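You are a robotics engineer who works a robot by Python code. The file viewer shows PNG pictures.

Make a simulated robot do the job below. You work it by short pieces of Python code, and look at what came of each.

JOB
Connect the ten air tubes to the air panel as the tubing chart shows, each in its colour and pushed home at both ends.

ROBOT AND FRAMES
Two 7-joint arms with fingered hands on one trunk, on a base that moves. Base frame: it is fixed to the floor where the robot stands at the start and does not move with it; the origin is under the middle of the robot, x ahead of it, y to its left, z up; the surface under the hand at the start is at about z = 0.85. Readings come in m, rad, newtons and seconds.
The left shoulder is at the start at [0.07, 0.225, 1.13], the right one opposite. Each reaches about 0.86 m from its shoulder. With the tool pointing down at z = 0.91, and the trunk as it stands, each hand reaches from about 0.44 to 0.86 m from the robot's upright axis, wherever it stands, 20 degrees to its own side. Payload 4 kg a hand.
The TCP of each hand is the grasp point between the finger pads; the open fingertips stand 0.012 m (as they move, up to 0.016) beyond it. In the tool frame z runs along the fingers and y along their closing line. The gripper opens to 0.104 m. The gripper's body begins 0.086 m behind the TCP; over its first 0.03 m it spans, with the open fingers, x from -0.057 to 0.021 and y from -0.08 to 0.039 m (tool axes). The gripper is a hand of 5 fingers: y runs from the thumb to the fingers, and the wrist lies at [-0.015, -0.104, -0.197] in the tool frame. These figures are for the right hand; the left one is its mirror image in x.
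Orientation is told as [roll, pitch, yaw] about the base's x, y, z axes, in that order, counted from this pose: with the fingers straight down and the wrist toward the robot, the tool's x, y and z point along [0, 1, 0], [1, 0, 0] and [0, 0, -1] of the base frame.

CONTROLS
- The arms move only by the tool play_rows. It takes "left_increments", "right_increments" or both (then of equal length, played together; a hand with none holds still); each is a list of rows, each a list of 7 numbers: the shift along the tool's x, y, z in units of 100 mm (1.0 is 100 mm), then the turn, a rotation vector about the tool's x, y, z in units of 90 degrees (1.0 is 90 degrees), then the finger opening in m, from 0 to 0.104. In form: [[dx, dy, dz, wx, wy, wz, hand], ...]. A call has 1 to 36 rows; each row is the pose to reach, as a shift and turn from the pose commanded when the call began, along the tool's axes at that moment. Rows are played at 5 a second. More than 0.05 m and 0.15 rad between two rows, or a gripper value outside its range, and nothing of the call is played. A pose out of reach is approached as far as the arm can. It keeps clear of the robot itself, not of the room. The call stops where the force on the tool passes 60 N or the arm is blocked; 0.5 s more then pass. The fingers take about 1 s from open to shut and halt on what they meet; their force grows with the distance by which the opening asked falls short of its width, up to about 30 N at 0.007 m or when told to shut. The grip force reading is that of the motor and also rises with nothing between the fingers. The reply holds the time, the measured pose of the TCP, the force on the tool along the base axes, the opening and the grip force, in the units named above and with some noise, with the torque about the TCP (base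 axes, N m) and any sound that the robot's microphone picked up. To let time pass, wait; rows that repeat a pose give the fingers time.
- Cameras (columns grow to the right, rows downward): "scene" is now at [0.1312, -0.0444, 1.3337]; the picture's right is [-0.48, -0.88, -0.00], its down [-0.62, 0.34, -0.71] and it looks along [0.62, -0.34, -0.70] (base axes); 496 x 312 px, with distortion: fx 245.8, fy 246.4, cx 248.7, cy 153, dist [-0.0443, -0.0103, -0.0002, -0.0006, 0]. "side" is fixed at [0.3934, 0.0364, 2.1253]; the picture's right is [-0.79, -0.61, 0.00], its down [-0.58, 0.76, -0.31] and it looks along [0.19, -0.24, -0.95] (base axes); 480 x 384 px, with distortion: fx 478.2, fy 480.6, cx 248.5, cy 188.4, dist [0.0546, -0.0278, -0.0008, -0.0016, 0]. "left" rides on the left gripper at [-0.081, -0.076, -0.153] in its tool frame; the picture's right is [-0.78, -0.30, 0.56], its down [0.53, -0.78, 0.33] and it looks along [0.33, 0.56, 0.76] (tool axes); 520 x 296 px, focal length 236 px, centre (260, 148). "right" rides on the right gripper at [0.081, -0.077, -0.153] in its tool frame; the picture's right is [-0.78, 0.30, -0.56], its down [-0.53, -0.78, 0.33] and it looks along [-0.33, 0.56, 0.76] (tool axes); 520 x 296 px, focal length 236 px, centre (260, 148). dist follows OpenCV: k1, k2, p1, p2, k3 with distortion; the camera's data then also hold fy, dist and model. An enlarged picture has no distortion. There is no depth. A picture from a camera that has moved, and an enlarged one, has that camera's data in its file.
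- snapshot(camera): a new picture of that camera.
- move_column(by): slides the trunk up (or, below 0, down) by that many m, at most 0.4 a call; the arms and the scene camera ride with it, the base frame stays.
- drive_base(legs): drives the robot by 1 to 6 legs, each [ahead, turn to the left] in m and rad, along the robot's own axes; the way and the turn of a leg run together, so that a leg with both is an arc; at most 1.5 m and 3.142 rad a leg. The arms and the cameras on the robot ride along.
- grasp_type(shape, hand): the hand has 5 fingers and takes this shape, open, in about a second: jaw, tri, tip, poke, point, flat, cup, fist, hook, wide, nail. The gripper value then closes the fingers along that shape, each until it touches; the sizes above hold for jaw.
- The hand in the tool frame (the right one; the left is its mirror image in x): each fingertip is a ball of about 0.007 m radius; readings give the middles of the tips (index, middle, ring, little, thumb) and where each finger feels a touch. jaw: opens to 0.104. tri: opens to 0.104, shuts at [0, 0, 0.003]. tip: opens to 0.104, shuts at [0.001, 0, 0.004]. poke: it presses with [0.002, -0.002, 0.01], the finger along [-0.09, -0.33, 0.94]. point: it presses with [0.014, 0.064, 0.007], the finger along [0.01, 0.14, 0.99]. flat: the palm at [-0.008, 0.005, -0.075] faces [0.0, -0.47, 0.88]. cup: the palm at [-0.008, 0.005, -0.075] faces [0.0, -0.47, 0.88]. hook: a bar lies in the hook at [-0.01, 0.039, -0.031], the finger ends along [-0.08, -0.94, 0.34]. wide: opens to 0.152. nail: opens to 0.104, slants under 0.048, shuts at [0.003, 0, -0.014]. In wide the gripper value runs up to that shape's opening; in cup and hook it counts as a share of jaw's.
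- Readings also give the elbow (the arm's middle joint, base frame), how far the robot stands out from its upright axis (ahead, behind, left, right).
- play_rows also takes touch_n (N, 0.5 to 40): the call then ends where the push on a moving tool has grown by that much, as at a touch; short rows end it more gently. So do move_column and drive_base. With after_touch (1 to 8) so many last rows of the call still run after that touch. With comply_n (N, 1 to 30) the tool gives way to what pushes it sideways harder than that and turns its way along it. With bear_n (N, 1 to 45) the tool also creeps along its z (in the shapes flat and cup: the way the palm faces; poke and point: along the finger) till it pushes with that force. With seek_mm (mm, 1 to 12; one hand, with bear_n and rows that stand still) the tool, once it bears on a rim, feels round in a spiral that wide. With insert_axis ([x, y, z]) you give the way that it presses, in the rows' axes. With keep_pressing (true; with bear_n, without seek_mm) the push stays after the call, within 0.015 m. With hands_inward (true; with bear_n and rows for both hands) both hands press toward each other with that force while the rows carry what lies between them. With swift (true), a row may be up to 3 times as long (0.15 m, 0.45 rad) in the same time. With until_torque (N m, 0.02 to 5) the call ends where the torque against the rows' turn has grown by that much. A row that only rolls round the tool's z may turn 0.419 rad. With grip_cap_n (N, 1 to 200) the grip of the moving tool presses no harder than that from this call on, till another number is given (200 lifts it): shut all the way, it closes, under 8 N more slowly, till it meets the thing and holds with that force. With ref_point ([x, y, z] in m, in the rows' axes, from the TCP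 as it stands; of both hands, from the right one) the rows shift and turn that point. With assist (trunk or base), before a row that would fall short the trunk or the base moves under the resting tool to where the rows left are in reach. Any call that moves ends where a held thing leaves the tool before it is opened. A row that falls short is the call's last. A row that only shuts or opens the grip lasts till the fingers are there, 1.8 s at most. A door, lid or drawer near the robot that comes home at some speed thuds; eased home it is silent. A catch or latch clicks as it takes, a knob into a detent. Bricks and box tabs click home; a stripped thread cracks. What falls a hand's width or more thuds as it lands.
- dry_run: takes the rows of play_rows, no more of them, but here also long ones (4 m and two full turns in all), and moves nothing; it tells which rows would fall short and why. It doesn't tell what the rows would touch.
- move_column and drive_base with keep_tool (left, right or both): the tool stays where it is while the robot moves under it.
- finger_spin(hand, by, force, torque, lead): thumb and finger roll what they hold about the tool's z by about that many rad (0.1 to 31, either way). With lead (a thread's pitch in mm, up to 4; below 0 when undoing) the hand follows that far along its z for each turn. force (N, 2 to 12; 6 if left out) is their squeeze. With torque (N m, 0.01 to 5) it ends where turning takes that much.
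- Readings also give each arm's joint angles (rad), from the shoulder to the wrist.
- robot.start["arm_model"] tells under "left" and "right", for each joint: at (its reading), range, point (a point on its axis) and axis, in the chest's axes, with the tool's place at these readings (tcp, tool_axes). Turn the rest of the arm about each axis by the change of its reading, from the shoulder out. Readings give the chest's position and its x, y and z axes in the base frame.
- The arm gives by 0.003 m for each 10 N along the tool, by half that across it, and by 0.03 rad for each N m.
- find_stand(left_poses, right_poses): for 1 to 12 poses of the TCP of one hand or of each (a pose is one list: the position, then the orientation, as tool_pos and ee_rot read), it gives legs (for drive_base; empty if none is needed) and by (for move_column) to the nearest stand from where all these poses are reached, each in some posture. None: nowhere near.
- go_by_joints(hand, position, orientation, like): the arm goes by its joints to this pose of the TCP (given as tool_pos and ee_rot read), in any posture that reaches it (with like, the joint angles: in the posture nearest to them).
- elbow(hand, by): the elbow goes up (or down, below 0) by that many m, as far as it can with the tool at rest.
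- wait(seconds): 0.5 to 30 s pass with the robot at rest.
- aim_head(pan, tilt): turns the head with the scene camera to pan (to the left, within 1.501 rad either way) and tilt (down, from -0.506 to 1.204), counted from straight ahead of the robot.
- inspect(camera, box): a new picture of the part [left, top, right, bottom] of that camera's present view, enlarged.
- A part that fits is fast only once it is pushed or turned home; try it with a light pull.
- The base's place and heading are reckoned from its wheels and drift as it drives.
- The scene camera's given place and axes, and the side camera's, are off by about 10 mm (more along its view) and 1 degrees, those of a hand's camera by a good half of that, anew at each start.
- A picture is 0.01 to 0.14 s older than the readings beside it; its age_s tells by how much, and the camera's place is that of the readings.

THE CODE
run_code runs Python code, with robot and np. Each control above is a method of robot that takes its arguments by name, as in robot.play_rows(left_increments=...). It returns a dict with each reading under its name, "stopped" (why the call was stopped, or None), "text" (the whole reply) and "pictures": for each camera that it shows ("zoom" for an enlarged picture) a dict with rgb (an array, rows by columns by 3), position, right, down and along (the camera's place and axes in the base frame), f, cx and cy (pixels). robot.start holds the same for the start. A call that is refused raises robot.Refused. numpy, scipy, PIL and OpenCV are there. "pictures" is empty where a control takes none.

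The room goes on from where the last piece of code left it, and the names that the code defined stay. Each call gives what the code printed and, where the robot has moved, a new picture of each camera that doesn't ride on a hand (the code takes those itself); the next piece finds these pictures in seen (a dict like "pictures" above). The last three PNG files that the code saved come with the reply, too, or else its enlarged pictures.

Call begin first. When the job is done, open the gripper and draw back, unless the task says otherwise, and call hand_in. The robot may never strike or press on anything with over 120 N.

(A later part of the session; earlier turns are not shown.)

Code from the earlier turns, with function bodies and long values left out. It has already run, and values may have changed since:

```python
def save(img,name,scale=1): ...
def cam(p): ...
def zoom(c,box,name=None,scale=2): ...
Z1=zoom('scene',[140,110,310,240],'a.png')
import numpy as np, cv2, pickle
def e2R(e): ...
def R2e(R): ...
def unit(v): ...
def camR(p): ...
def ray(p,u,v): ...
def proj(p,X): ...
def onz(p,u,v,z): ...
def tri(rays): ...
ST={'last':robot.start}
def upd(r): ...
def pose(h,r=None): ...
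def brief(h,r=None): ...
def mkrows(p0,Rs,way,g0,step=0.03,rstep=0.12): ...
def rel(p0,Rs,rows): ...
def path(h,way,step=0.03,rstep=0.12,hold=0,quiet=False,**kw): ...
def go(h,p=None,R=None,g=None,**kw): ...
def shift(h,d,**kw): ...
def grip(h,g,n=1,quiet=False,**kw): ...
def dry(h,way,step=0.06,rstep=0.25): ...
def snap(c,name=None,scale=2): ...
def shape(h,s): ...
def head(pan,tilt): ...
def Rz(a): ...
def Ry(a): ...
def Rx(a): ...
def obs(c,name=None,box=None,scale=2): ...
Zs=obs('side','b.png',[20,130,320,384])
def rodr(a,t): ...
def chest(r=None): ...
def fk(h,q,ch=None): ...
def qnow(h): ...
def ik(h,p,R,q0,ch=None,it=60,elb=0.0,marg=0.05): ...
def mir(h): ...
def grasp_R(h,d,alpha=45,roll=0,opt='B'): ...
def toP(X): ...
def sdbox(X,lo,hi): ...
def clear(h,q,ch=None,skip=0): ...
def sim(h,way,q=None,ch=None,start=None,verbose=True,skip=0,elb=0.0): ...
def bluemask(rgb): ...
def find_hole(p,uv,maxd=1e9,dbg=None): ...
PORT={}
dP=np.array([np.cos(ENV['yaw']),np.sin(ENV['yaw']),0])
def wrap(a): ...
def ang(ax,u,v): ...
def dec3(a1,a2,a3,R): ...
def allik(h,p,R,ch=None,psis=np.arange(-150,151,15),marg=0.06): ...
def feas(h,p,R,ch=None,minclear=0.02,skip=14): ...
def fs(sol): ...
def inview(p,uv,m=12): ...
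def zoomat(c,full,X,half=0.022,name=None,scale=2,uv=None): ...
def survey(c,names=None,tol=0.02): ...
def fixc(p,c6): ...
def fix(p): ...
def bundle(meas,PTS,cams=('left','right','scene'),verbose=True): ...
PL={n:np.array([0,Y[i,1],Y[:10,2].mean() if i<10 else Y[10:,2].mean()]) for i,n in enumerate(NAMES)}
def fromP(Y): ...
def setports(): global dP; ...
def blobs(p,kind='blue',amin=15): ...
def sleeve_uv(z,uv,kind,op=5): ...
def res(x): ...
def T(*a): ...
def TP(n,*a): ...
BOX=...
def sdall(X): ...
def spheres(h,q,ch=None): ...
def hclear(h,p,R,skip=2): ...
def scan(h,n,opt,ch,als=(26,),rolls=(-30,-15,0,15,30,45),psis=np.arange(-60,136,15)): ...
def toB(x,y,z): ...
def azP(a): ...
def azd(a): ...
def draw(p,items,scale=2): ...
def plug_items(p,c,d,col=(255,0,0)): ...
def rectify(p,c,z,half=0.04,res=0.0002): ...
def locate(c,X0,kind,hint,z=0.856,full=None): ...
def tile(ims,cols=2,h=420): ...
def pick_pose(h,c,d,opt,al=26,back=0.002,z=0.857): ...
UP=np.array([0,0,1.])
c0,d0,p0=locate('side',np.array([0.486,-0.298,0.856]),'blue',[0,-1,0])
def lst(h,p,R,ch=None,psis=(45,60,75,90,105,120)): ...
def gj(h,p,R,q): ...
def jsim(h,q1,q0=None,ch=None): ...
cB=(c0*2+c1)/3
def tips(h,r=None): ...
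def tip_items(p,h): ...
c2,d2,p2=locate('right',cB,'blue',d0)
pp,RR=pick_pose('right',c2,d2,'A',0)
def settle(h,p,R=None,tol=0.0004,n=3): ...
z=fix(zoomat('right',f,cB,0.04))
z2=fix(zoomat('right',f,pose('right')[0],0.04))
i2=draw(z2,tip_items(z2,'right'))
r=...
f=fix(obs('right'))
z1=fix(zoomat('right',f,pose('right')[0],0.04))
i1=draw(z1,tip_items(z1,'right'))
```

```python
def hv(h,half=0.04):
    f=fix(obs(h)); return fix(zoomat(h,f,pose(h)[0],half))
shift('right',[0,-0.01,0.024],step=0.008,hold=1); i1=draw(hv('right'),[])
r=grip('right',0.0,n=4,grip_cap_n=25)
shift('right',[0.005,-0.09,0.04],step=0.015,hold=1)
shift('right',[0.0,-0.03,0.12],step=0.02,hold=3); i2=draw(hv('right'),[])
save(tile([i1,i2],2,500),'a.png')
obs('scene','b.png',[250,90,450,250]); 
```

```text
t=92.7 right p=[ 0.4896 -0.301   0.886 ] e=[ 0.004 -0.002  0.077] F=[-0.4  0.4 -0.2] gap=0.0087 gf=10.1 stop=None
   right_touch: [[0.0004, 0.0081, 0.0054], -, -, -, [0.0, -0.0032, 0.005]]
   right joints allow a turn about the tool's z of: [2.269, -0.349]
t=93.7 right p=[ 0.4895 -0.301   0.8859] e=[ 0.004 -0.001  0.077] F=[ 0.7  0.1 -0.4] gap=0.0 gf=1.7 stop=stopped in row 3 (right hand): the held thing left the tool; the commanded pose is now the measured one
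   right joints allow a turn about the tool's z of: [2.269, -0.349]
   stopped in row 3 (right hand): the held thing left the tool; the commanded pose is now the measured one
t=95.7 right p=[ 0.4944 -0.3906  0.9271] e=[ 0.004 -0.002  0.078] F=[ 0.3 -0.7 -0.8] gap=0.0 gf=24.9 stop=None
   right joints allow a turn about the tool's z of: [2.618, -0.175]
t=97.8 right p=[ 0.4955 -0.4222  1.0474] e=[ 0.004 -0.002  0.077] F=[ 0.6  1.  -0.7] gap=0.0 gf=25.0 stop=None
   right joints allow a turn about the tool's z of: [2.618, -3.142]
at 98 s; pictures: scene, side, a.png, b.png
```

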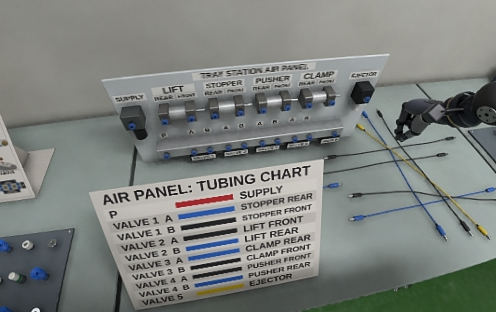

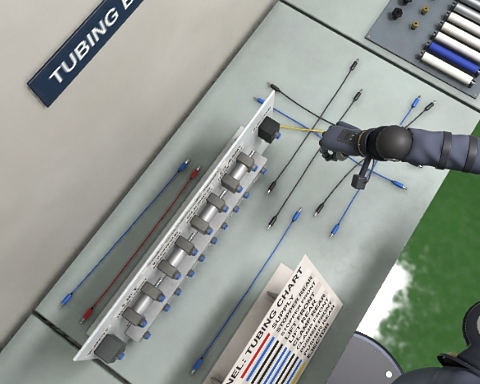

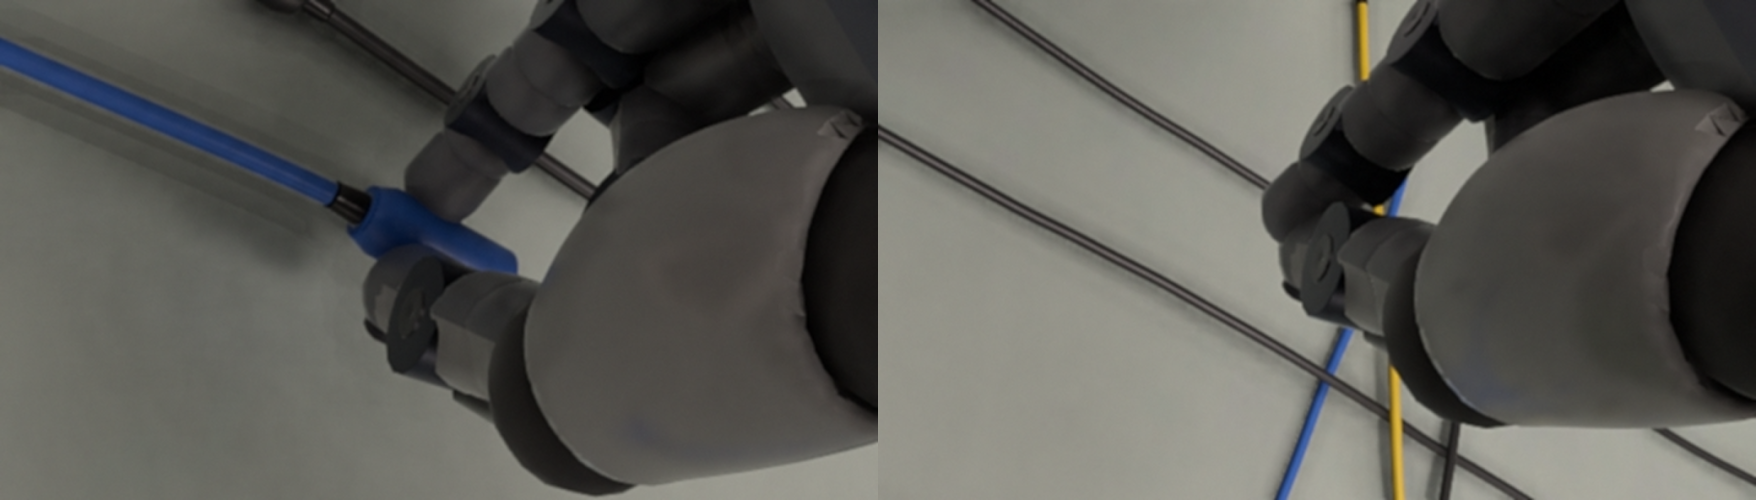

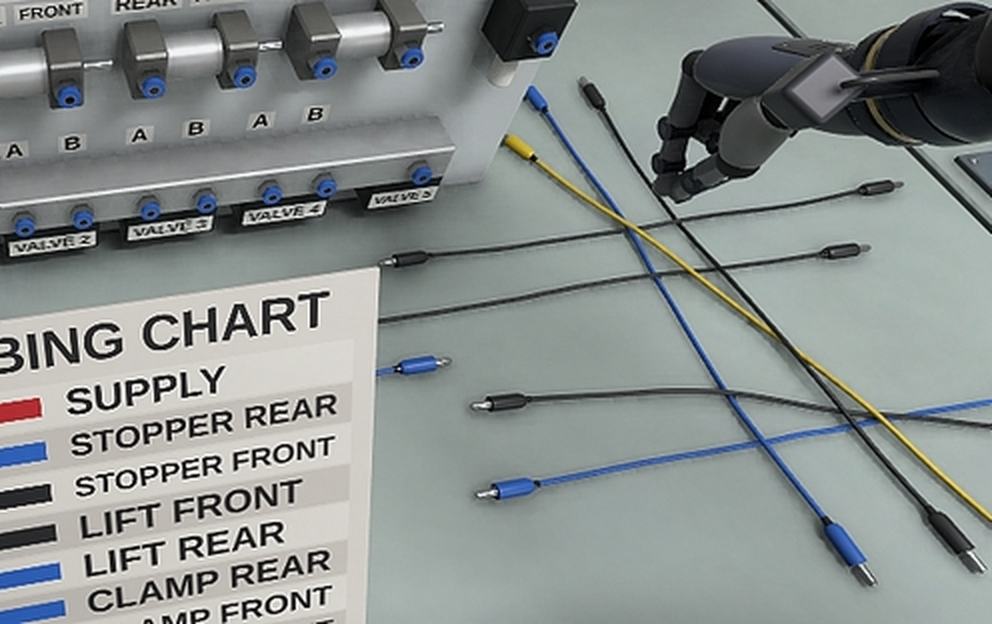

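```python
class Halt(Exception): pass
_path=path
def path(h,way,ok=False,**kw):
    r=_path(h,way,**kw)
    if r['stopped'] and not ok and 'touch_n' not in kw: raise Halt(r['stopped'])
    return r
_grip=grip
def grip(h,g,n=1,quiet=False,**kw):
    r=_grip(h,g,n,quiet,**kw)
    if r['stopped']: raise Halt(r['stopped'])
    return r
grip('right',0.011,n=3,grip_cap_n=10,quiet=True)
sc=fix(obs('scene')); pt=np.array([0.45,-0.33,1.25]); x=unit(sc['position']-pt); z=unit(np.cross(x,[0.7,0.7,0])); z*=-np.sign(z[2]); z=unit(z-x*(x@z)); Rv=np.array([x,np.cross(z,x),z]).T; print(Rv)
W=[([0.5,-0.42,1.2],None),(pt,Rv)]
o=sim('right',W)
if o[-1][0]<0.002 and min(a[1][0] for a in o)>0.04:
    path('right',W,hold=1); head(-0.7,0.55); ims=[]
    for s in('tip','nail','tri'):
        shape('right',s); r=grip('right',0.011,n=6,quiet=True); print(s,r['right_fingertips'])
        z=fix(zoomat('scene',fix(obs('scene')),pt-Rv[:,2]*0.02,0.04))
        ims.append(draw(z,tip_items(z,'right')+[(np.array([pose('right')[0]+Rv[:,2]*k for k in(-0.03,0)]),(255,0,0))]))
    save(tile(ims,2,520),'a.png')
```

```text
[[-0.6081  0.7222 -0.3295]
 [ 0.6428  0.6916  0.3295]
 [ 0.4658 -0.0114 -0.8848]]
  err 0.0000 (0.102, 'uports', 2) [ 1.27  1.47 -0.97  1.91  1.42 -1.26  0.37] elbow [ 0.12 -0.55  1.31]
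  err 0.0000 (0.169, 'plate', 0) [ 1.3   1.31 -0.9   1.63  2.17 -1.53 -0.18] elbow [ 0.17 -0.54  1.29]
t=102.4 right p=[ 0.45   -0.329   1.2504] e=[0.482 0.017 0.765] F=[-0.5  0.1  0.7] gap=0.0116 gf=0.1 stop=None
   right joints allow a turn about the tool's z of: [2.793, -1.047]
tip [[0.0015, 0.0134, 0.0037], [-0.0093, -0.0031, -0.0471], [-0.0244, -0.008, -0.055], [-0.0363, -0.0079, -0.0615], [-0.0001, -0.0133, 0.003]]
nail [[0.0029, 0.013, -0.0135], [-0.0088, -0.0037, -0.048], [-0.0244, -0.008, -0.055], [-0.0363, -0.0079, -0.0615], [0.0034, -0.0127, -0.0144]]
tri [[0.0078, 0.0128, 0.0042], [-0.0092, 0.0135, 0.0037], [-0.0244, -0.008, -0.055], [-0.0376, -0.0085, -0.061], [-0.0002, -0.0139, 0.0033]]
at 115 s; pictures: scene, side, a.png
```

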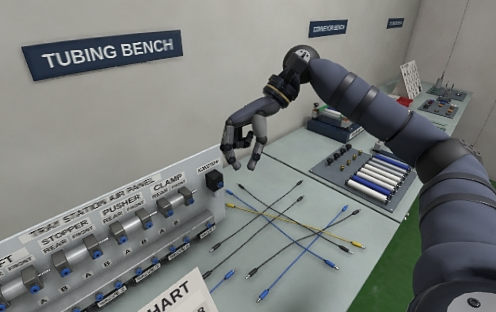

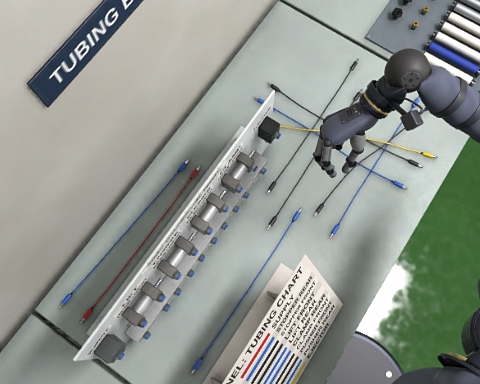

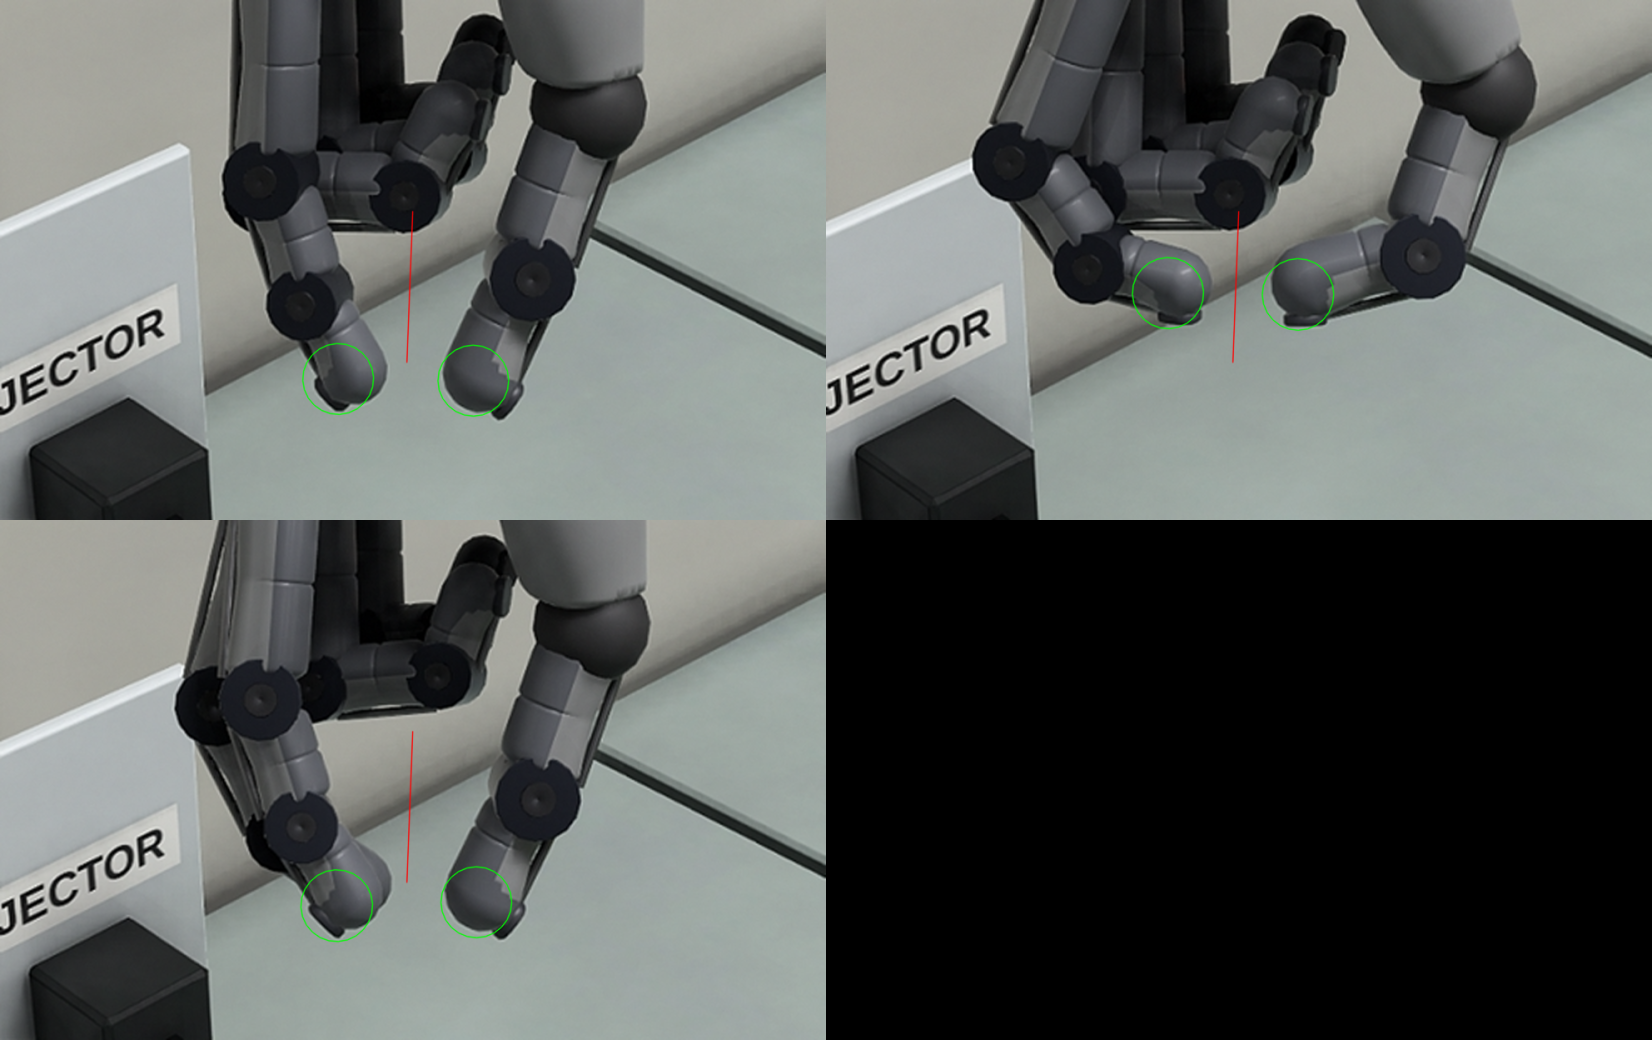

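```python
lib9=r'''
GP={'tip':np.array([0.0005,0,0.0035]),'nail':np.array([0.003,0,-0.014])}
def gp(h):
    g=GP[ST['last'][h+'_shape']].copy(); g[0]*=mir(h); return g
def pick_pose(h,c,d,opt,al=26,back=0.002,z=0.8575):
    R=grasp_R(h,d,al,0,opt); g=np.r_[(c-d*back)[:2],z]; return g-R@gp(h),R
def touch(h,r=None):
    t=(r or ST['last']).get(h+'_touch'); return t
def brief(h,r=None):
    r=r or ST['last']
    s=f"t={r['time']:.1f} {h} p={np.array(r[h+'_tool_pos'])} e={np.array(r[h+'_ee_rot'])} F={np.array(r[h+'_ft_force'])} gap={r[h+'_finger_gap']} gf={r[h+'_grasp_force']}"
    known=('time','left_','right_','trunk travel','robot x','stands out','chest','head pan','left joints allow','right joints allow')
    ex=[l for l in r['text'].split('\n') if l and (not l.startswith(known) or (l.startswith(h) and 'touch' in l))]
    print(s,*ex,sep='\n   ')
def hv(h,half=0.04):
    f=fix(obs(h)); p,R=pose(h); return fix(zoomat(h,f,p+R@gp(h),half))
'''
open('lib9.py','w').write(lib9); exec(lib9)
shape('right','nail'); grip('right',0.024,n=6,quiet=True)
head(-0.35,0.95)
cB,dB,p0=locate('side',np.array([0.49,-0.305,0.856]),'blue',[0,-1,0])
pp,RR=pick_pose('right',cB,dB,'A',0)
W=[([0.5,-0.42,1.15],RR),(pp+[0,-0.09,0.12],RR),(pp+[0,-0.05,0.035],RR),(pp+UP*0.018-RR[:,0]*0.025,RR)]
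o=sim('right',W,skip=2)
path('right',W,hold=2,step=0.025)
c2,d2,p2=locate('right',cB,'blue',dB)
save(draw(p2,plug_items(p2,c2,d2)+tip_items(p2,'right')),'a.png')
```

```text
side sleeve [ 0.489  -0.3071  0.856 ] az -85.3 size mm [11.3 28. ] panel [-0.129 -0.22   0.856]
  err 0.0000 (0.142, 'upper', 2) [ 1.19  1.51 -1.06  1.94  1.37 -1.1   0.39] elbow [ 0.11 -0.55  1.31]
  err 0.0000 (0.093, 'uports', 2) [ 0.89  1.42 -1.31  1.91  0.91 -0.66  0.7 ] elbow [ 0.13 -0.55  1.27]
  err 0.0000 (0.056, 'table', 6) [ 0.75  1.25 -1.35  1.82  0.57 -0.62  0.97] elbow [ 0.16 -0.53  1.22]
  err 0.0000 (0.039, 'table', 6) [ 0.72  1.17 -1.35  1.81  0.48 -0.66  1.04] elbow [ 0.17 -0.52  1.21]
t=124.8 right p=[ 0.4894 -0.3309  0.8615] e=[0.006 0.    0.082] F=[ 0.5  0.  -0.1] gap=0.025 gf=0.0
right sleeve [ 0.4913 -0.3042  0.856 ] az -84.6 size mm [12.3 28.4] panel [-0.1265 -0.2173  0.856 ]
at 125 s; pictures: scene, side, a.png
```

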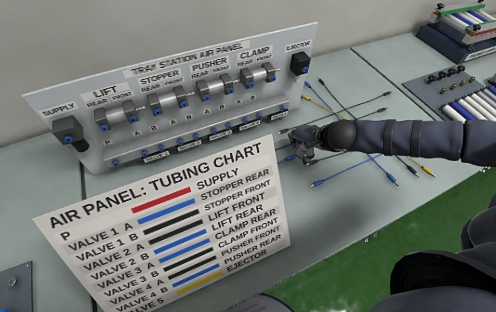

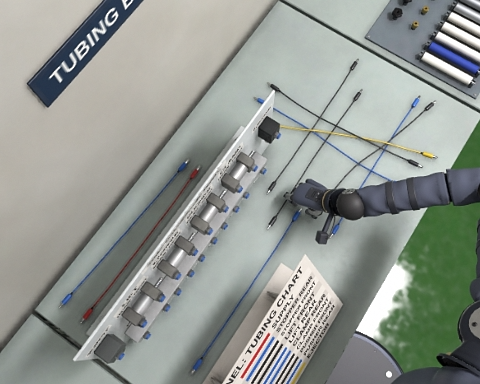

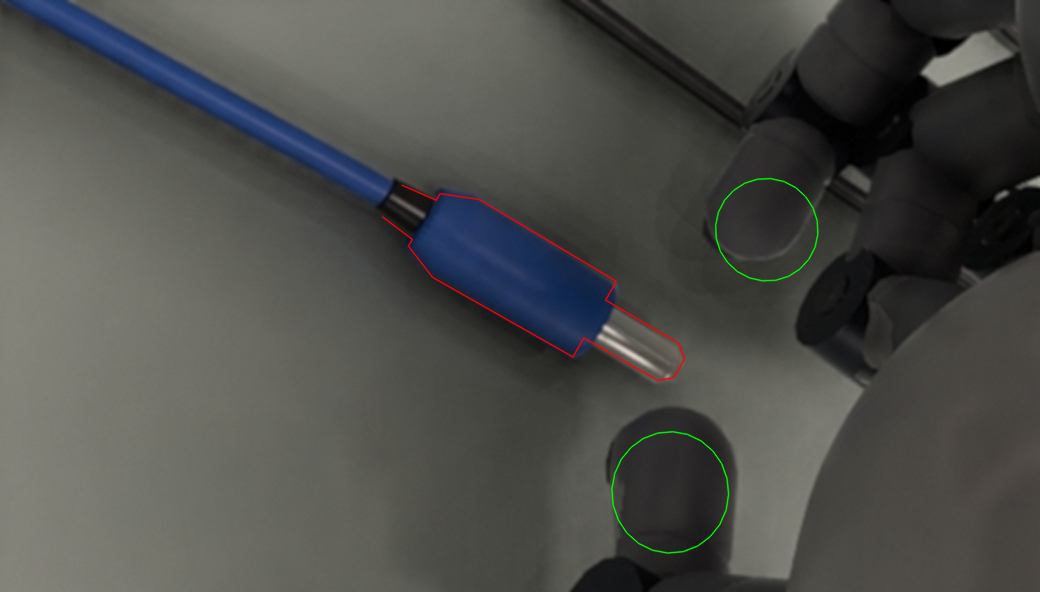

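```python
TAB=[(cB,'right',cam(p2),proj(p2,c2))]
pp,RR=pick_pose('right',cB,dB,'A',0)
go('right',pp+UP*0.018,RR,hold=1); go('right',pp+UP*0.006,RR,hold=2)
r=go('right',pp-UP*0.005,RR,step=0.001,touch_n=2.0); i0=draw(hv('right'),[])
r=grip('right',0.0,n=10,grip_cap_n=6,bear_n=3); print(r['right_fingertips'][0],r['right_fingertips'][4])
r=grip('right',0.0,n=5); i1=draw(hv('right'),[])
shift('right',[0,0,0.012],step=0.004,hold=3); i2=draw(hv('right'),[])
save(tile([i0,i1,i2],2,480),'a.png')
```

```text
t=125.6 right p=[ 0.4903 -0.3087  0.8611] e=[-0.003  0.002  0.082] F=[0.4 0.1 1.1] gap=0.025 gf=0.0
t=126.2 right p=[ 0.4884 -0.3082  0.8484] e=[-0.001  0.002  0.082] F=[-0.5 -0.8  0.4] gap=0.025 gf=0.1
t=128.7 right p=[ 0.4897 -0.307   0.8429] e=[-0.001  0.     0.082] F=[ 0.  -0.8  1.9] gap=0.024 gf=0.0
   right_touch: [[0.0061, 0.0144, -0.007], -, -, -, -]
   stopped in row 10 (right hand): the force on the tool changed by as much as was asked; the commanded pose now lies on the row's line, as far along as the tool got
t=131.7 right p=[ 0.4898 -0.3062  0.8428] e=[-0.001  0.     0.082] F=[-1.4  0.7  3.3] gap=0.0068 gf=6.5
   right_touch: [[0.0043, 0.007, -0.0116], -, -, -, [0.0034, -0.0071, -0.0147]]
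[0.0049, 0.0095, -0.0147] [0.0031, -0.013, -0.0166]
t=132.7 right p=[ 0.4898 -0.3062  0.8428] e=[-0.001  0.     0.082] F=[0.2 0.5 3.5] gap=0.0068 gf=6.4
   right_touch: [[0.0052, 0.0074, -0.0113], -, -, -, [0.0037, -0.0073, -0.0152]]
t=134.0 right p=[ 0.489  -0.3068  0.853 ] e=[-0.001  0.002  0.082] F=[-0.2  0.4 -0.5] gap=0.0063 gf=5.8
   right_touch: [[0.0041, 0.0036, -0.0135], -, -, -, [0.0038, -0.0072, -0.0149]]
at 134 s; pictures: scene, side, a.png
```

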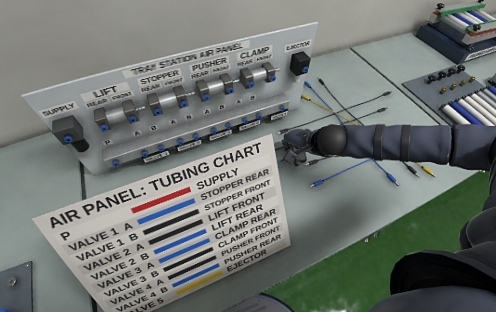

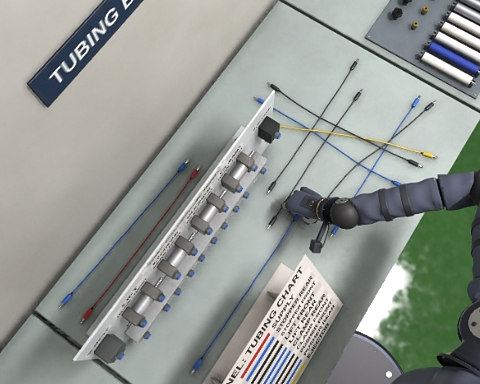

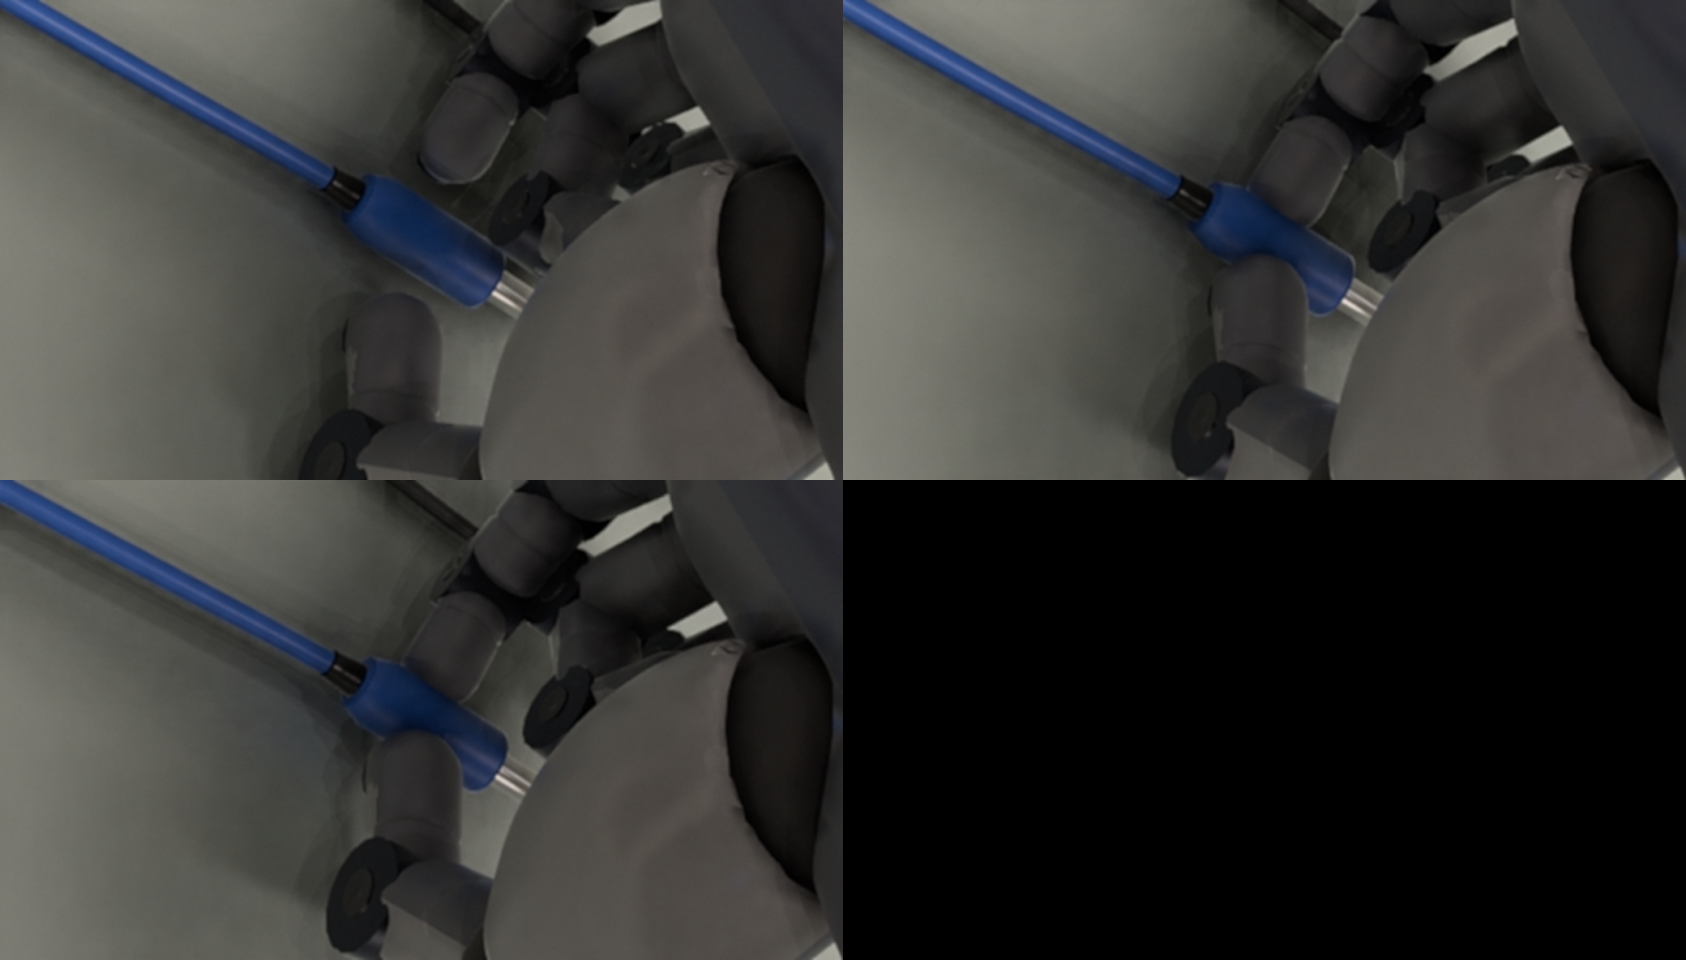

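```python
ims=[]
for f in(9,12,15,19):
    r=grip('right',0.0,n=10,grip_cap_n=f); print('     ',r['right_fingertips'][0],r['right_fingertips'][4]); ims.append(draw(hv('right',0.02),[]))
save(tile(ims,2,420),'a.png')
```

```text
t=136.1 right p=[ 0.489  -0.3067  0.8528] e=[-0.001  0.002  0.082] F=[ 0.2 -0.2  0.7] gap=0.006 gf=9.1
   right_touch: [[0.0026, 0.004, -0.0141], -, -, -, [0.0033, -0.0072, -0.015]]
      [0.0049, 0.0095, -0.0147] [0.0015, -0.0136, -0.0166]
t=138.2 right p=[ 0.489  -0.3068  0.8528] e=[-0.001  0.002  0.082] F=[-0.3  0.6 -0.9] gap=0.0054 gf=11.5
   right_touch: [[0.0042, 0.0039, -0.0141], -, -, -, [0.0032, -0.0067, -0.0137]]
      [0.0051, 0.0079, -0.0138] [0.0029, -0.0116, -0.0151]
t=140.3 right p=[ 0.489  -0.3068  0.8528] e=[-0.001  0.002  0.082] F=[-0.7 -0.2 -0.4] gap=0.005 gf=15.2
   right_touch: [[0.0049, 0.0043, -0.013], -, -, -, [0.0038, -0.0073, -0.0152]]
      [0.006, 0.0079, -0.014] [0.0041, -0.0123, -0.015]
t=142.6 right p=[ 0.489  -0.3068  0.8528] e=[-0.001  0.002  0.082] F=[-1.   0.3  0.5] gap=0.0048 gf=18.8
   right_touch: [[0.0038, 0.004, -0.0132], -, -, -, [0.0045, -0.0066, -0.0139]]
      [0.0037, 0.0081, -0.0137] [0.0048, -0.0118, -0.015]
at 143 s; pictures: scene, side, a.png
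```

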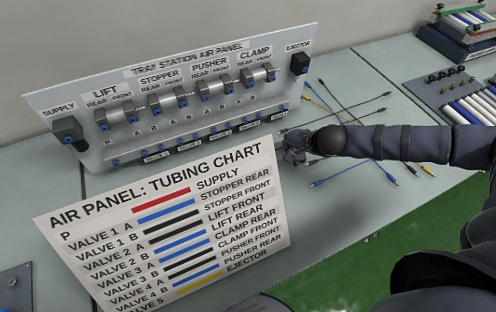

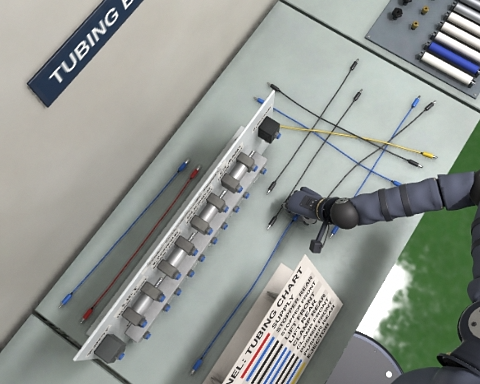

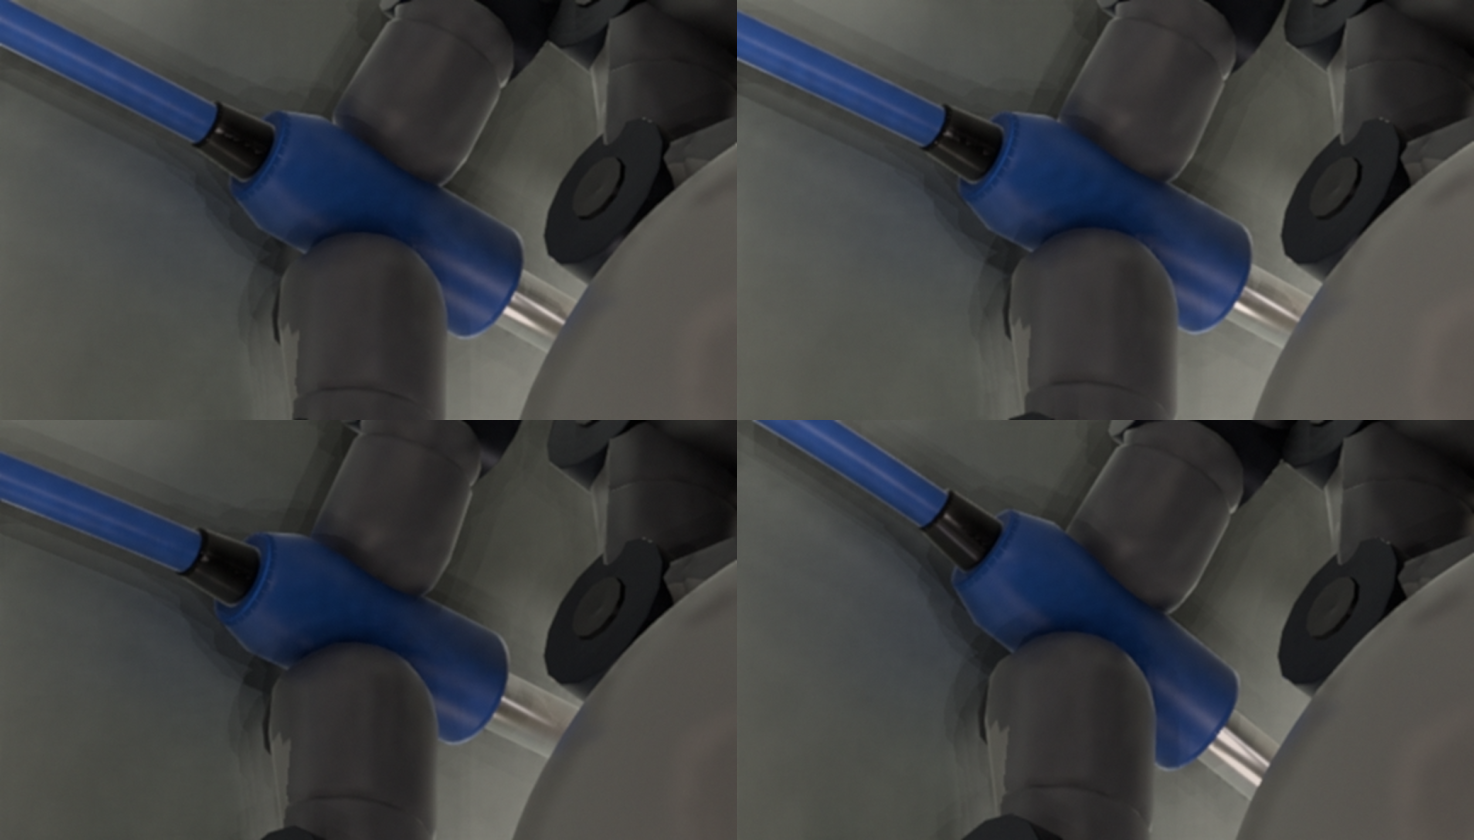

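```python
r=grip('right',0.0,n=8,grip_cap_n=10); ims=[draw(hv('right',0.03),[])]
shift('right',[0.005,-0.09,0.04],step=0.015,hold=1)
shift('right',[0.0,-0.03,0.10],step=0.02,hold=4); ims.append(draw(hv('right',0.03),[]))
a=obs('scene','b.png',[160,60,400,210]);
save(tile(ims,2,420),'a.png')
```

```text
t=144.3 right p=[ 0.489  -0.3067  0.8528] e=[-0.001  0.002  0.082] F=[-0.4 -0.9  0.7] gap=0.0046 gf=9.7
   right_touch: [[0.0034, 0.0028, -0.0123], -, -, -, [0.004, -0.0085, -0.0131]]
t=146.1 right p=[ 0.4939 -0.3973  0.893 ] e=[ 0.008 -0.001  0.083] F=[-0.1  0.4  0.1] gap=0.0049 gf=10.7
   right_touch: [[0.003, 0.0038, -0.0122], -, -, -, [0.0032, -0.0079, -0.0129]]
t=148.2 right p=[ 0.4949 -0.4264  0.9929] e=[ 0.006 -0.001  0.083] F=[ 0.8  0.6 -0.1] gap=0.0049 gf=10.1
   right_touch: [[0.0027, 0.0026, -0.012], -, -, -, [0.0027, -0.0077, -0.0128]]
at 148 s; pictures: scene, side, b.png, a.png
```

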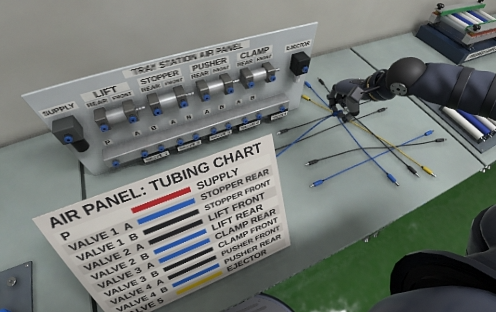

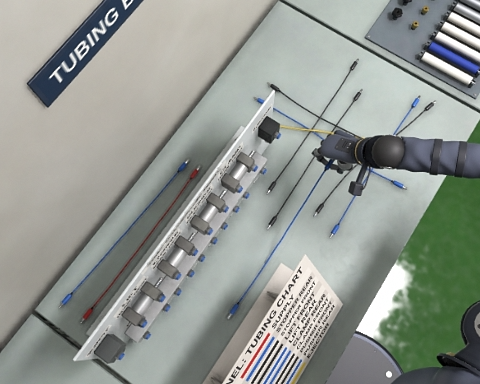

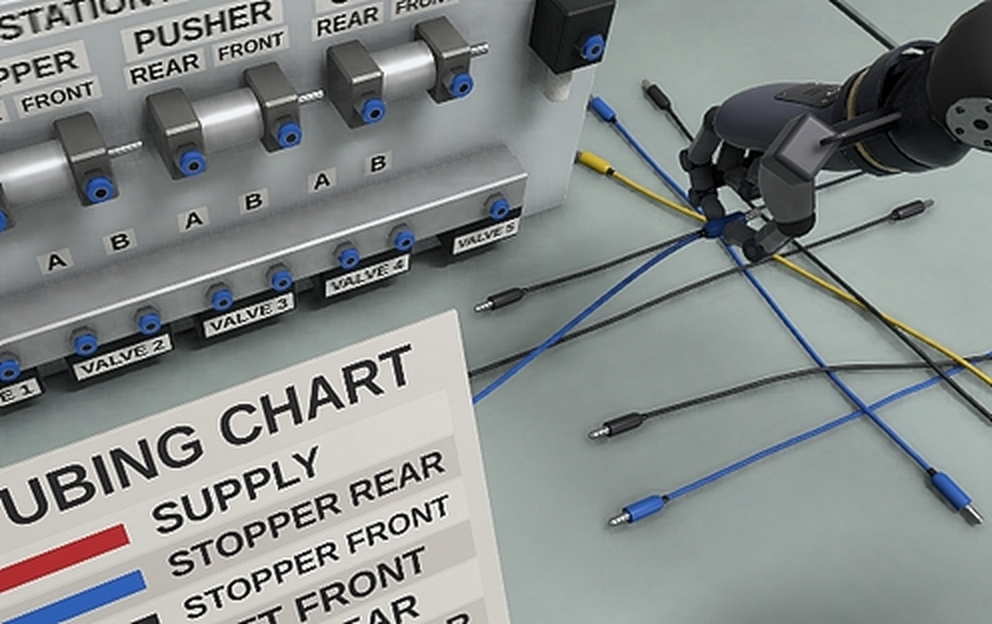

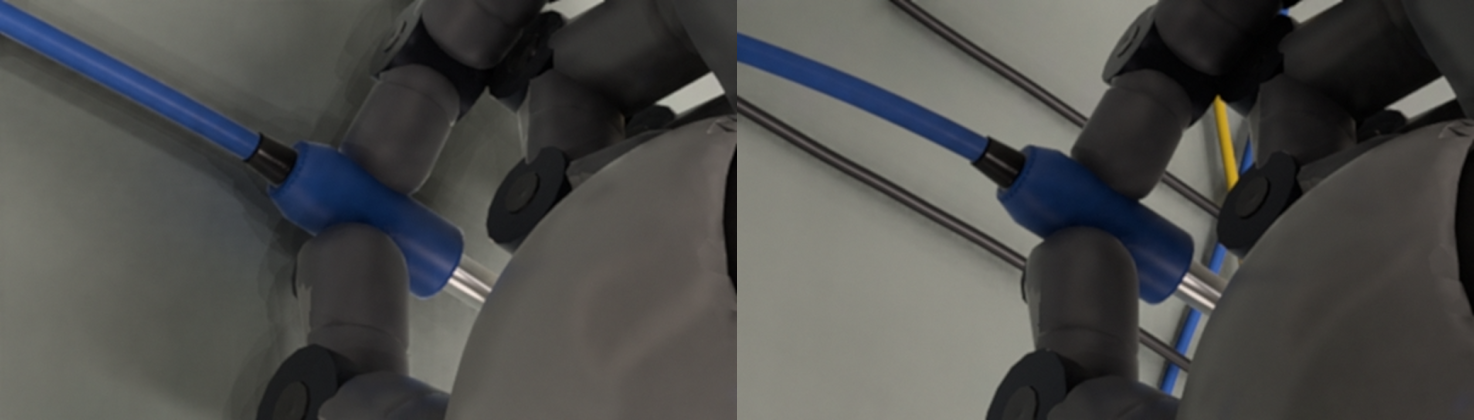

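```python
p,R=pose('right')
R2=Rz(-25)@R
W=[([0.495,-0.60,1.0],Rz(-10)@R),([0.49,-0.745,0.96],R2),([0.49,-0.75,0.87],R2)]
o=sim('right',W,skip=2); dry('right',W)
```

```text
err 0.0000 (0.106, 'uports', 2) [ 0.95  1.53 -1.27  1.42  1.63 -0.61 -0.04] elbow [ 0.1  -0.55  1.29]
  err 0.0001 (0.137, 'table', 6) [ 0.92  1.31 -1.23  0.75  1.95 -0.65 -0.42] elbow [ 0.16 -0.54  1.25]
  err 0.0011 (0.047, 'table', 6) [ 0.88  0.96 -1.08  0.12  2.18 -0.7  -0.92] elbow [ 0.23 -0.48  1.18]
every row is in reach
right fingertips at the last pose, as now bent (base frame): [[0.498, -0.75, 0.885], [0.483, -0.759, 0.929], [0.477, -0.773, 0.937], [0.472, -0.784, 0.942], [0.478, -0.743, 0.886]]
at 148 s; pictures: scene, side
```

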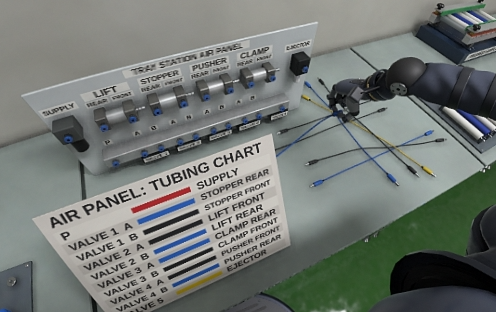

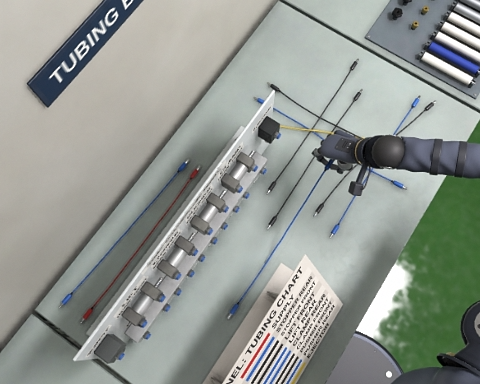

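```python
R2=grasp_R('right',azd(-100),14,0,'A')
W=[([0.495,-0.60,1.0],Rz(-6)@R),([0.495,-0.72,0.95],R2),([0.495,-0.73,0.853],R2)]
o=sim('right',W,skip=2)
path('right',W,step=0.02,hold=2)
grip('right',0.024,n=4)
shift('right',[0,0.0,0.05],step=0.015); 
go('right',[0.47,-0.55,1.10],grasp_R('right',azd(-90),0,0,'A'))
print(qnow('right'))
a=obs('scene','b.png',[260,60,480,210])
```

```text
err 0.0000 (0.106, 'uports', 2) [ 0.95  1.53 -1.27  1.39  1.73 -0.62 -0.2 ] elbow [ 0.1  -0.55  1.29]
  err 0.0000 (0.127, 'table', 3) [ 0.92  1.38 -1.31  1.03  1.53 -0.5  -0.19] elbow [ 0.14 -0.54  1.26]
  err 0.0002 (0.03, 'table', 3) [ 0.75  1.14 -1.24  0.67  1.87 -0.38 -0.59] elbow [ 0.18 -0.52  1.2 ]
t=153.0 right p=[ 0.4952 -0.7309  0.8553] e=[-0.25  -0.001 -0.174] F=[ 0.4 -0.1  1. ] gap=0.0048 gf=9.7
   right_touch: [[0.0027, 0.0041, -0.0118], -, -, -, [0.0031, -0.0064, -0.013]]
t=154.8 right p=[ 0.4954 -0.731   0.8554] e=[-0.25  -0.001 -0.174] F=[0.7 0.8 0.5] gap=0.0235 gf=0.0
t=156.0 right p=[ 0.4952 -0.7304  0.9042] e=[-0.252 -0.001 -0.174] F=[-0.7 -0.3 -0.8] gap=0.0235 gf=0.2
t=158.3 right p=[ 0.4678 -0.551   1.1026] e=[ 0.002 -0.003 -0.001] F=[ 0.7 -0.3 -0.2] gap=0.0235 gf=0.2
[ 1.056  1.698 -1.138  1.712  1.604 -0.836  0.035]
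at 158 s; pictures: scene, side, b.png
```

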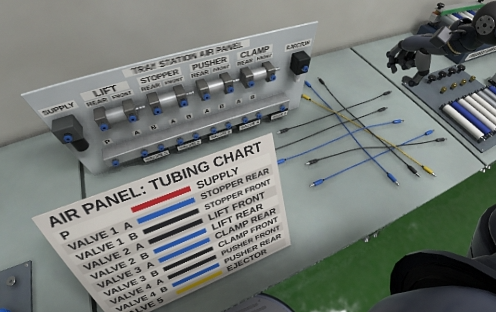

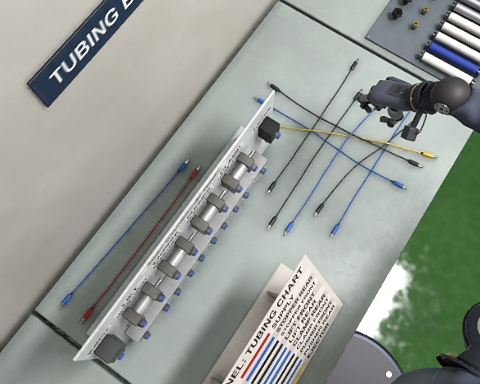

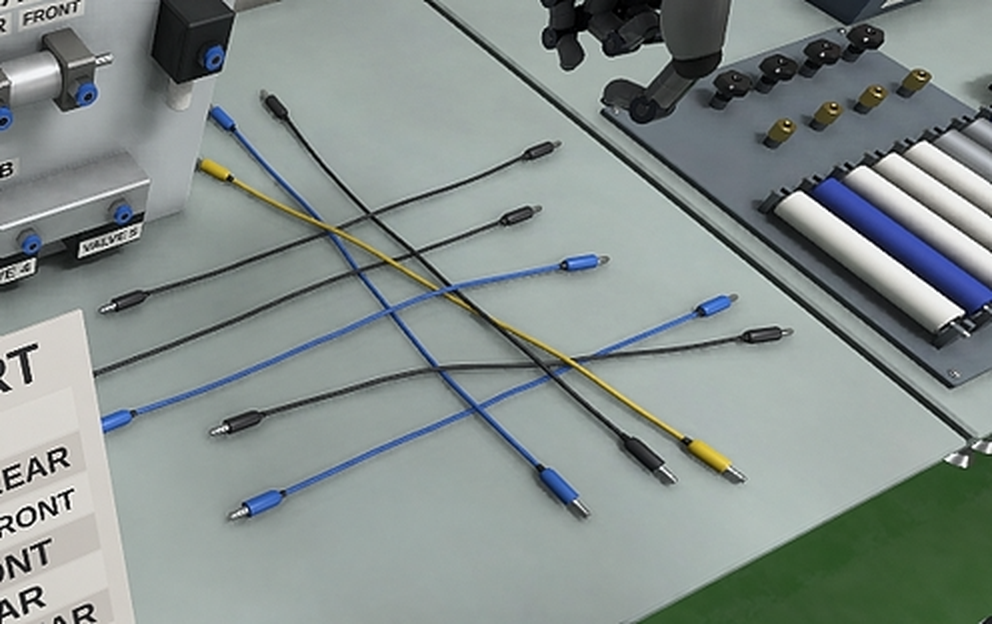

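```python
def onx(p,u,v,x):
    o,d=ray(fix(p),u,v); t=(x-toP(o)[0,0])/(d@dP); return toP(o+d*t)[0]
def ony(p,u,v,y):
    o,d=ray(fix(p),u,v); e=np.cross(UP,dP); t=(y-toP(o)[0,1])/(d@e); return toP(o+d*t)[0]
print('cap front top',onx(Z1,535/2,262/2,0.014),'bottom',onx(Z1,535/2,332/2,0.014),'rear top',onx(Z1,540/2,219/2,0.055))
print('supply top',onx(Z1,220/2,250/2,0.014),onx(Z1,220/2,332/2,0.014),onx(Z1,240/2,209/2,0.055))
print('manifold top',onx(Z1,600/2,490/2,0.014),onx(Z1,600/2,543/2,0.014),onx(Z1,600/2,438/2,0.055))
print(toP(onz(fix(Zs),386/2*2/2*1,588/2,1.08)),toP(onz(fix(Zs),347/2,535/2,1.08)))
lib10=r'''
BOX['upper']=([0.013,-0.335,1.043],[0.055,0.325,1.084])
HS_N=np.array([[0.003,0.012,-0.014,.007],[0.003,-0.014,-0.015,.008],[0.004,0.030,-0.018,.008],[0.004,-0.039,-0.021,.009],[0.006,0.045,-0.039,.009],[0.004,-0.05,-0.052,.014],
 [0.008,0.035,-0.06,.011],[0.008,0.022,-0.085,.015],[0.004,-0.04,-0.078,.02],
 [-0.009,0.002,-0.033,.007],[-0.009,0.029,-0.035,.009],[-0.026,0.002,-0.040,.007],[-0.026,0.027,-0.040,.009],[-0.04,0.0,-0.05,.007],[-0.042,0.02,-0.05,.009],
 [-0.043,0.014,-0.085,.016],[-0.015,0.017,-0.088,.02],
 [-0.004,-0.025,-0.11,.028],[-0.03,-0.025,-0.11,.028],[-0.015,-0.05,-0.13,.034],[-0.015,-0.0714,-0.1533,.036],[-0.015,-0.1045,-0.197,.038],
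 [0.082,-0.079,-0.156,0.021],[0.045,-0.08,-0.16,.013]])
HS=HS_N; NH=len(HS); GP['nail']=np.array([0.0035,-0.0015,-0.014])
PLUGGED=set()
_sdall=globals().get('_sdall') or sdall
def sdall(X):
    o=_sdall(X); Y=toP(X)
    for n in PLUGGED:
        D=Y-PL[n]; o['plug'+n]=np.hypot(np.hypot(D[:,1],D[:,2]),np.maximum(-0.03-D[:,0],0))-0.006
    return o
def at(h,G,R): return np.asarray(G,float)-R@gp(h),R
'''
open('lib10.py','w').write(lib10); exec(lib10)
for opt,nb in (('B','1A'),('A','1A')):
    PLUGGED={nb}
    print(opt,'rows alpha, cols roll',list(range(-30,61,15)))
    for al in(22,25,28,31,34):
        row=[]
        for ro in range(-30,61,15):
            R=grasp_R('right',dP,al,ro,opt); c=min(hclear('right',*at('right',PORT['1B']-dP*x,R)) for x in(0.016,0.036)); row.append(f"{int(c[0]*1000):3d}{c[1][:4]:4s}{c[2]:<2d}")
        print(al,' '.join(row))
PLUGGED=set()
for zc in(1.2,1.31,1.43):
  for al,ro in((28,20),(28,30),(31,20),(31,30)):
    R=grasp_R('right',dP,al,ro,'B'); ch=(np.array([0,0,zc]),np.eye(3))
    print(zc,al,ro,[(int(psi),round(mg,2),clear('right',q,ch,NH)[0][0]) for psi,q,mg in allik('right',*at('right',PORT['1B']-dP*0.036,R),ch,[30,45,60,75,90],0.03) if q[5]>0])
```

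```text
cap front top [0.014  0.1599 1.0794] bottom [0.014  0.1609 1.0419] rear top [0.055  0.1606 1.0781]
supply top [0.014  0.2989 1.0834] [0.014  0.3057 1.0394] [0.055  0.3025 1.0814]
manifold top [0.014  0.131  0.9475] [0.014  0.1309 0.912 ] [0.055  0.1319 0.9461]
[[0.0072 0.2259 1.08  ]] [[0.0522 0.2129 1.08  ]]
B rows alpha, cols roll [-30, -15, 0, 15, 30, 45, 60]
22  -6filt22 -25upor22  -9uppe22   3uppe22   6uppe22  -3uppe22 -14upor22
25  -6plug5  -16upor22  -4plug3    5plug3   10lpor2    3uppe22 -12upor22
28  -6plug5   -8upor22  -4plug3    5plug3   10lpor2   10uppe22  -5upor22
31  -6plug5   -6plug3   -4plug3    5plug3   10lpor2   13lpor2    2upor22
34  -6plug5   -6plug3   -4plug3    4plug3   10lpor2   12char21  10upor22
A rows alpha, cols roll [-30, -15, 0, 15, 30, 45, 60]
22  -8plug4   -5plug4    1plug2    6plug2    7lowe11   5lowe11  -4lowe13
25  -8plug4   -5plug4    1plug2    6plug2    9lowe11   7lowe13  -2lowe13
28  -8plug4   -6plug4    1plug2    6plug2   11lowe11   7rib 22   1lowe13
31  -8plug4   -7plug4    1plug2    6plug2   12lpor3    5rib 22   3rib 22
34  -7plug4   -7plug4    1plug2    6plug2   12lpor3    6rib 22   7lowe13
1.2 28 20 [(30, np.float64(0.12), 0.015), (45, np.float64(0.24), 0.015), (60, np.float64(0.34), 0.012), (75, np.float64(0.41), 0.004), (90, np.float64(0.3), -0.022)]
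1.2 28 30 [(30, np.float64(0.11), 0.018), (45, np.float64(0.29), 0.017), (60, np.float64(0.43), 0.015), (75, np.float64(0.5), 0.007), (90, np.float64(0.46), -0.02)]
1.2 31 20 [(30, np.float64(0.11), 0.007), (45, np.float64(0.24), 0.007), (60, np.float64(0.33), 0.005), (75, np.float64(0.41), -0.002), (90, np.float64(0.29), -0.026)]
1.2 31 30 [(30, np.float64(0.12), 0.01), (45, np.float64(0.29), 0.01), (60, np.float64(0.42), 0.008), (75, np.float64(0.5), 0.001), (90, np.float64(0.45), -0.023)]
1.31 28 20 [(45, np.float64(0.16), 0.018), (60, np.float64(0.26), 0.016), (75, np.float64(0.34), 0.011), (90, np.float64(0.4), -0.0)]
1.31 28 30 [(45, np.float64(0.16), 0.021), (60, np.float64(0.35), 0.019), (75, np.float64(0.44), 0.015), (90, np.float64(0.5), 0.002)]
1.31 31 20 [(45, np.float64(0.15), 0.01), (60, np.float64(0.26), 0.008), (75, np.float64(0.34), 0.004), (90, np.float64(0.39), -0.007)]
1.31 31 30 [(45, np.float64(0.16), 0.013), (60, np.float64(0.35), 0.011), (75, np.float64(0.44), 0.007), (90, np.float64(0.49), -0.004)]
1.43 28 20 [(60, np.float64(0.15), 0.015), (75, np.float64(0.23), 0.012), (90, np.float64(0.28), 0.006)]
1.43 28 30 [(60, np.float64(0.23), 0.019), (75, np.float64(0.33), 0.015), (90, np.float64(0.39), 0.01)]
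1.43 31 20 [(60, np.float64(0.15), 0.007), (75, np.float64(0.22), 0.004), (90, np.float64(0.28), -0.002)]
1.43 31 30 [(60, np.float64(0.22), 0.011), (75, np.float64(0.33), 0.007), (90, np.float64(0.38), 0.002)]
at 158 s; pictures: none, as the robot has not moved
```

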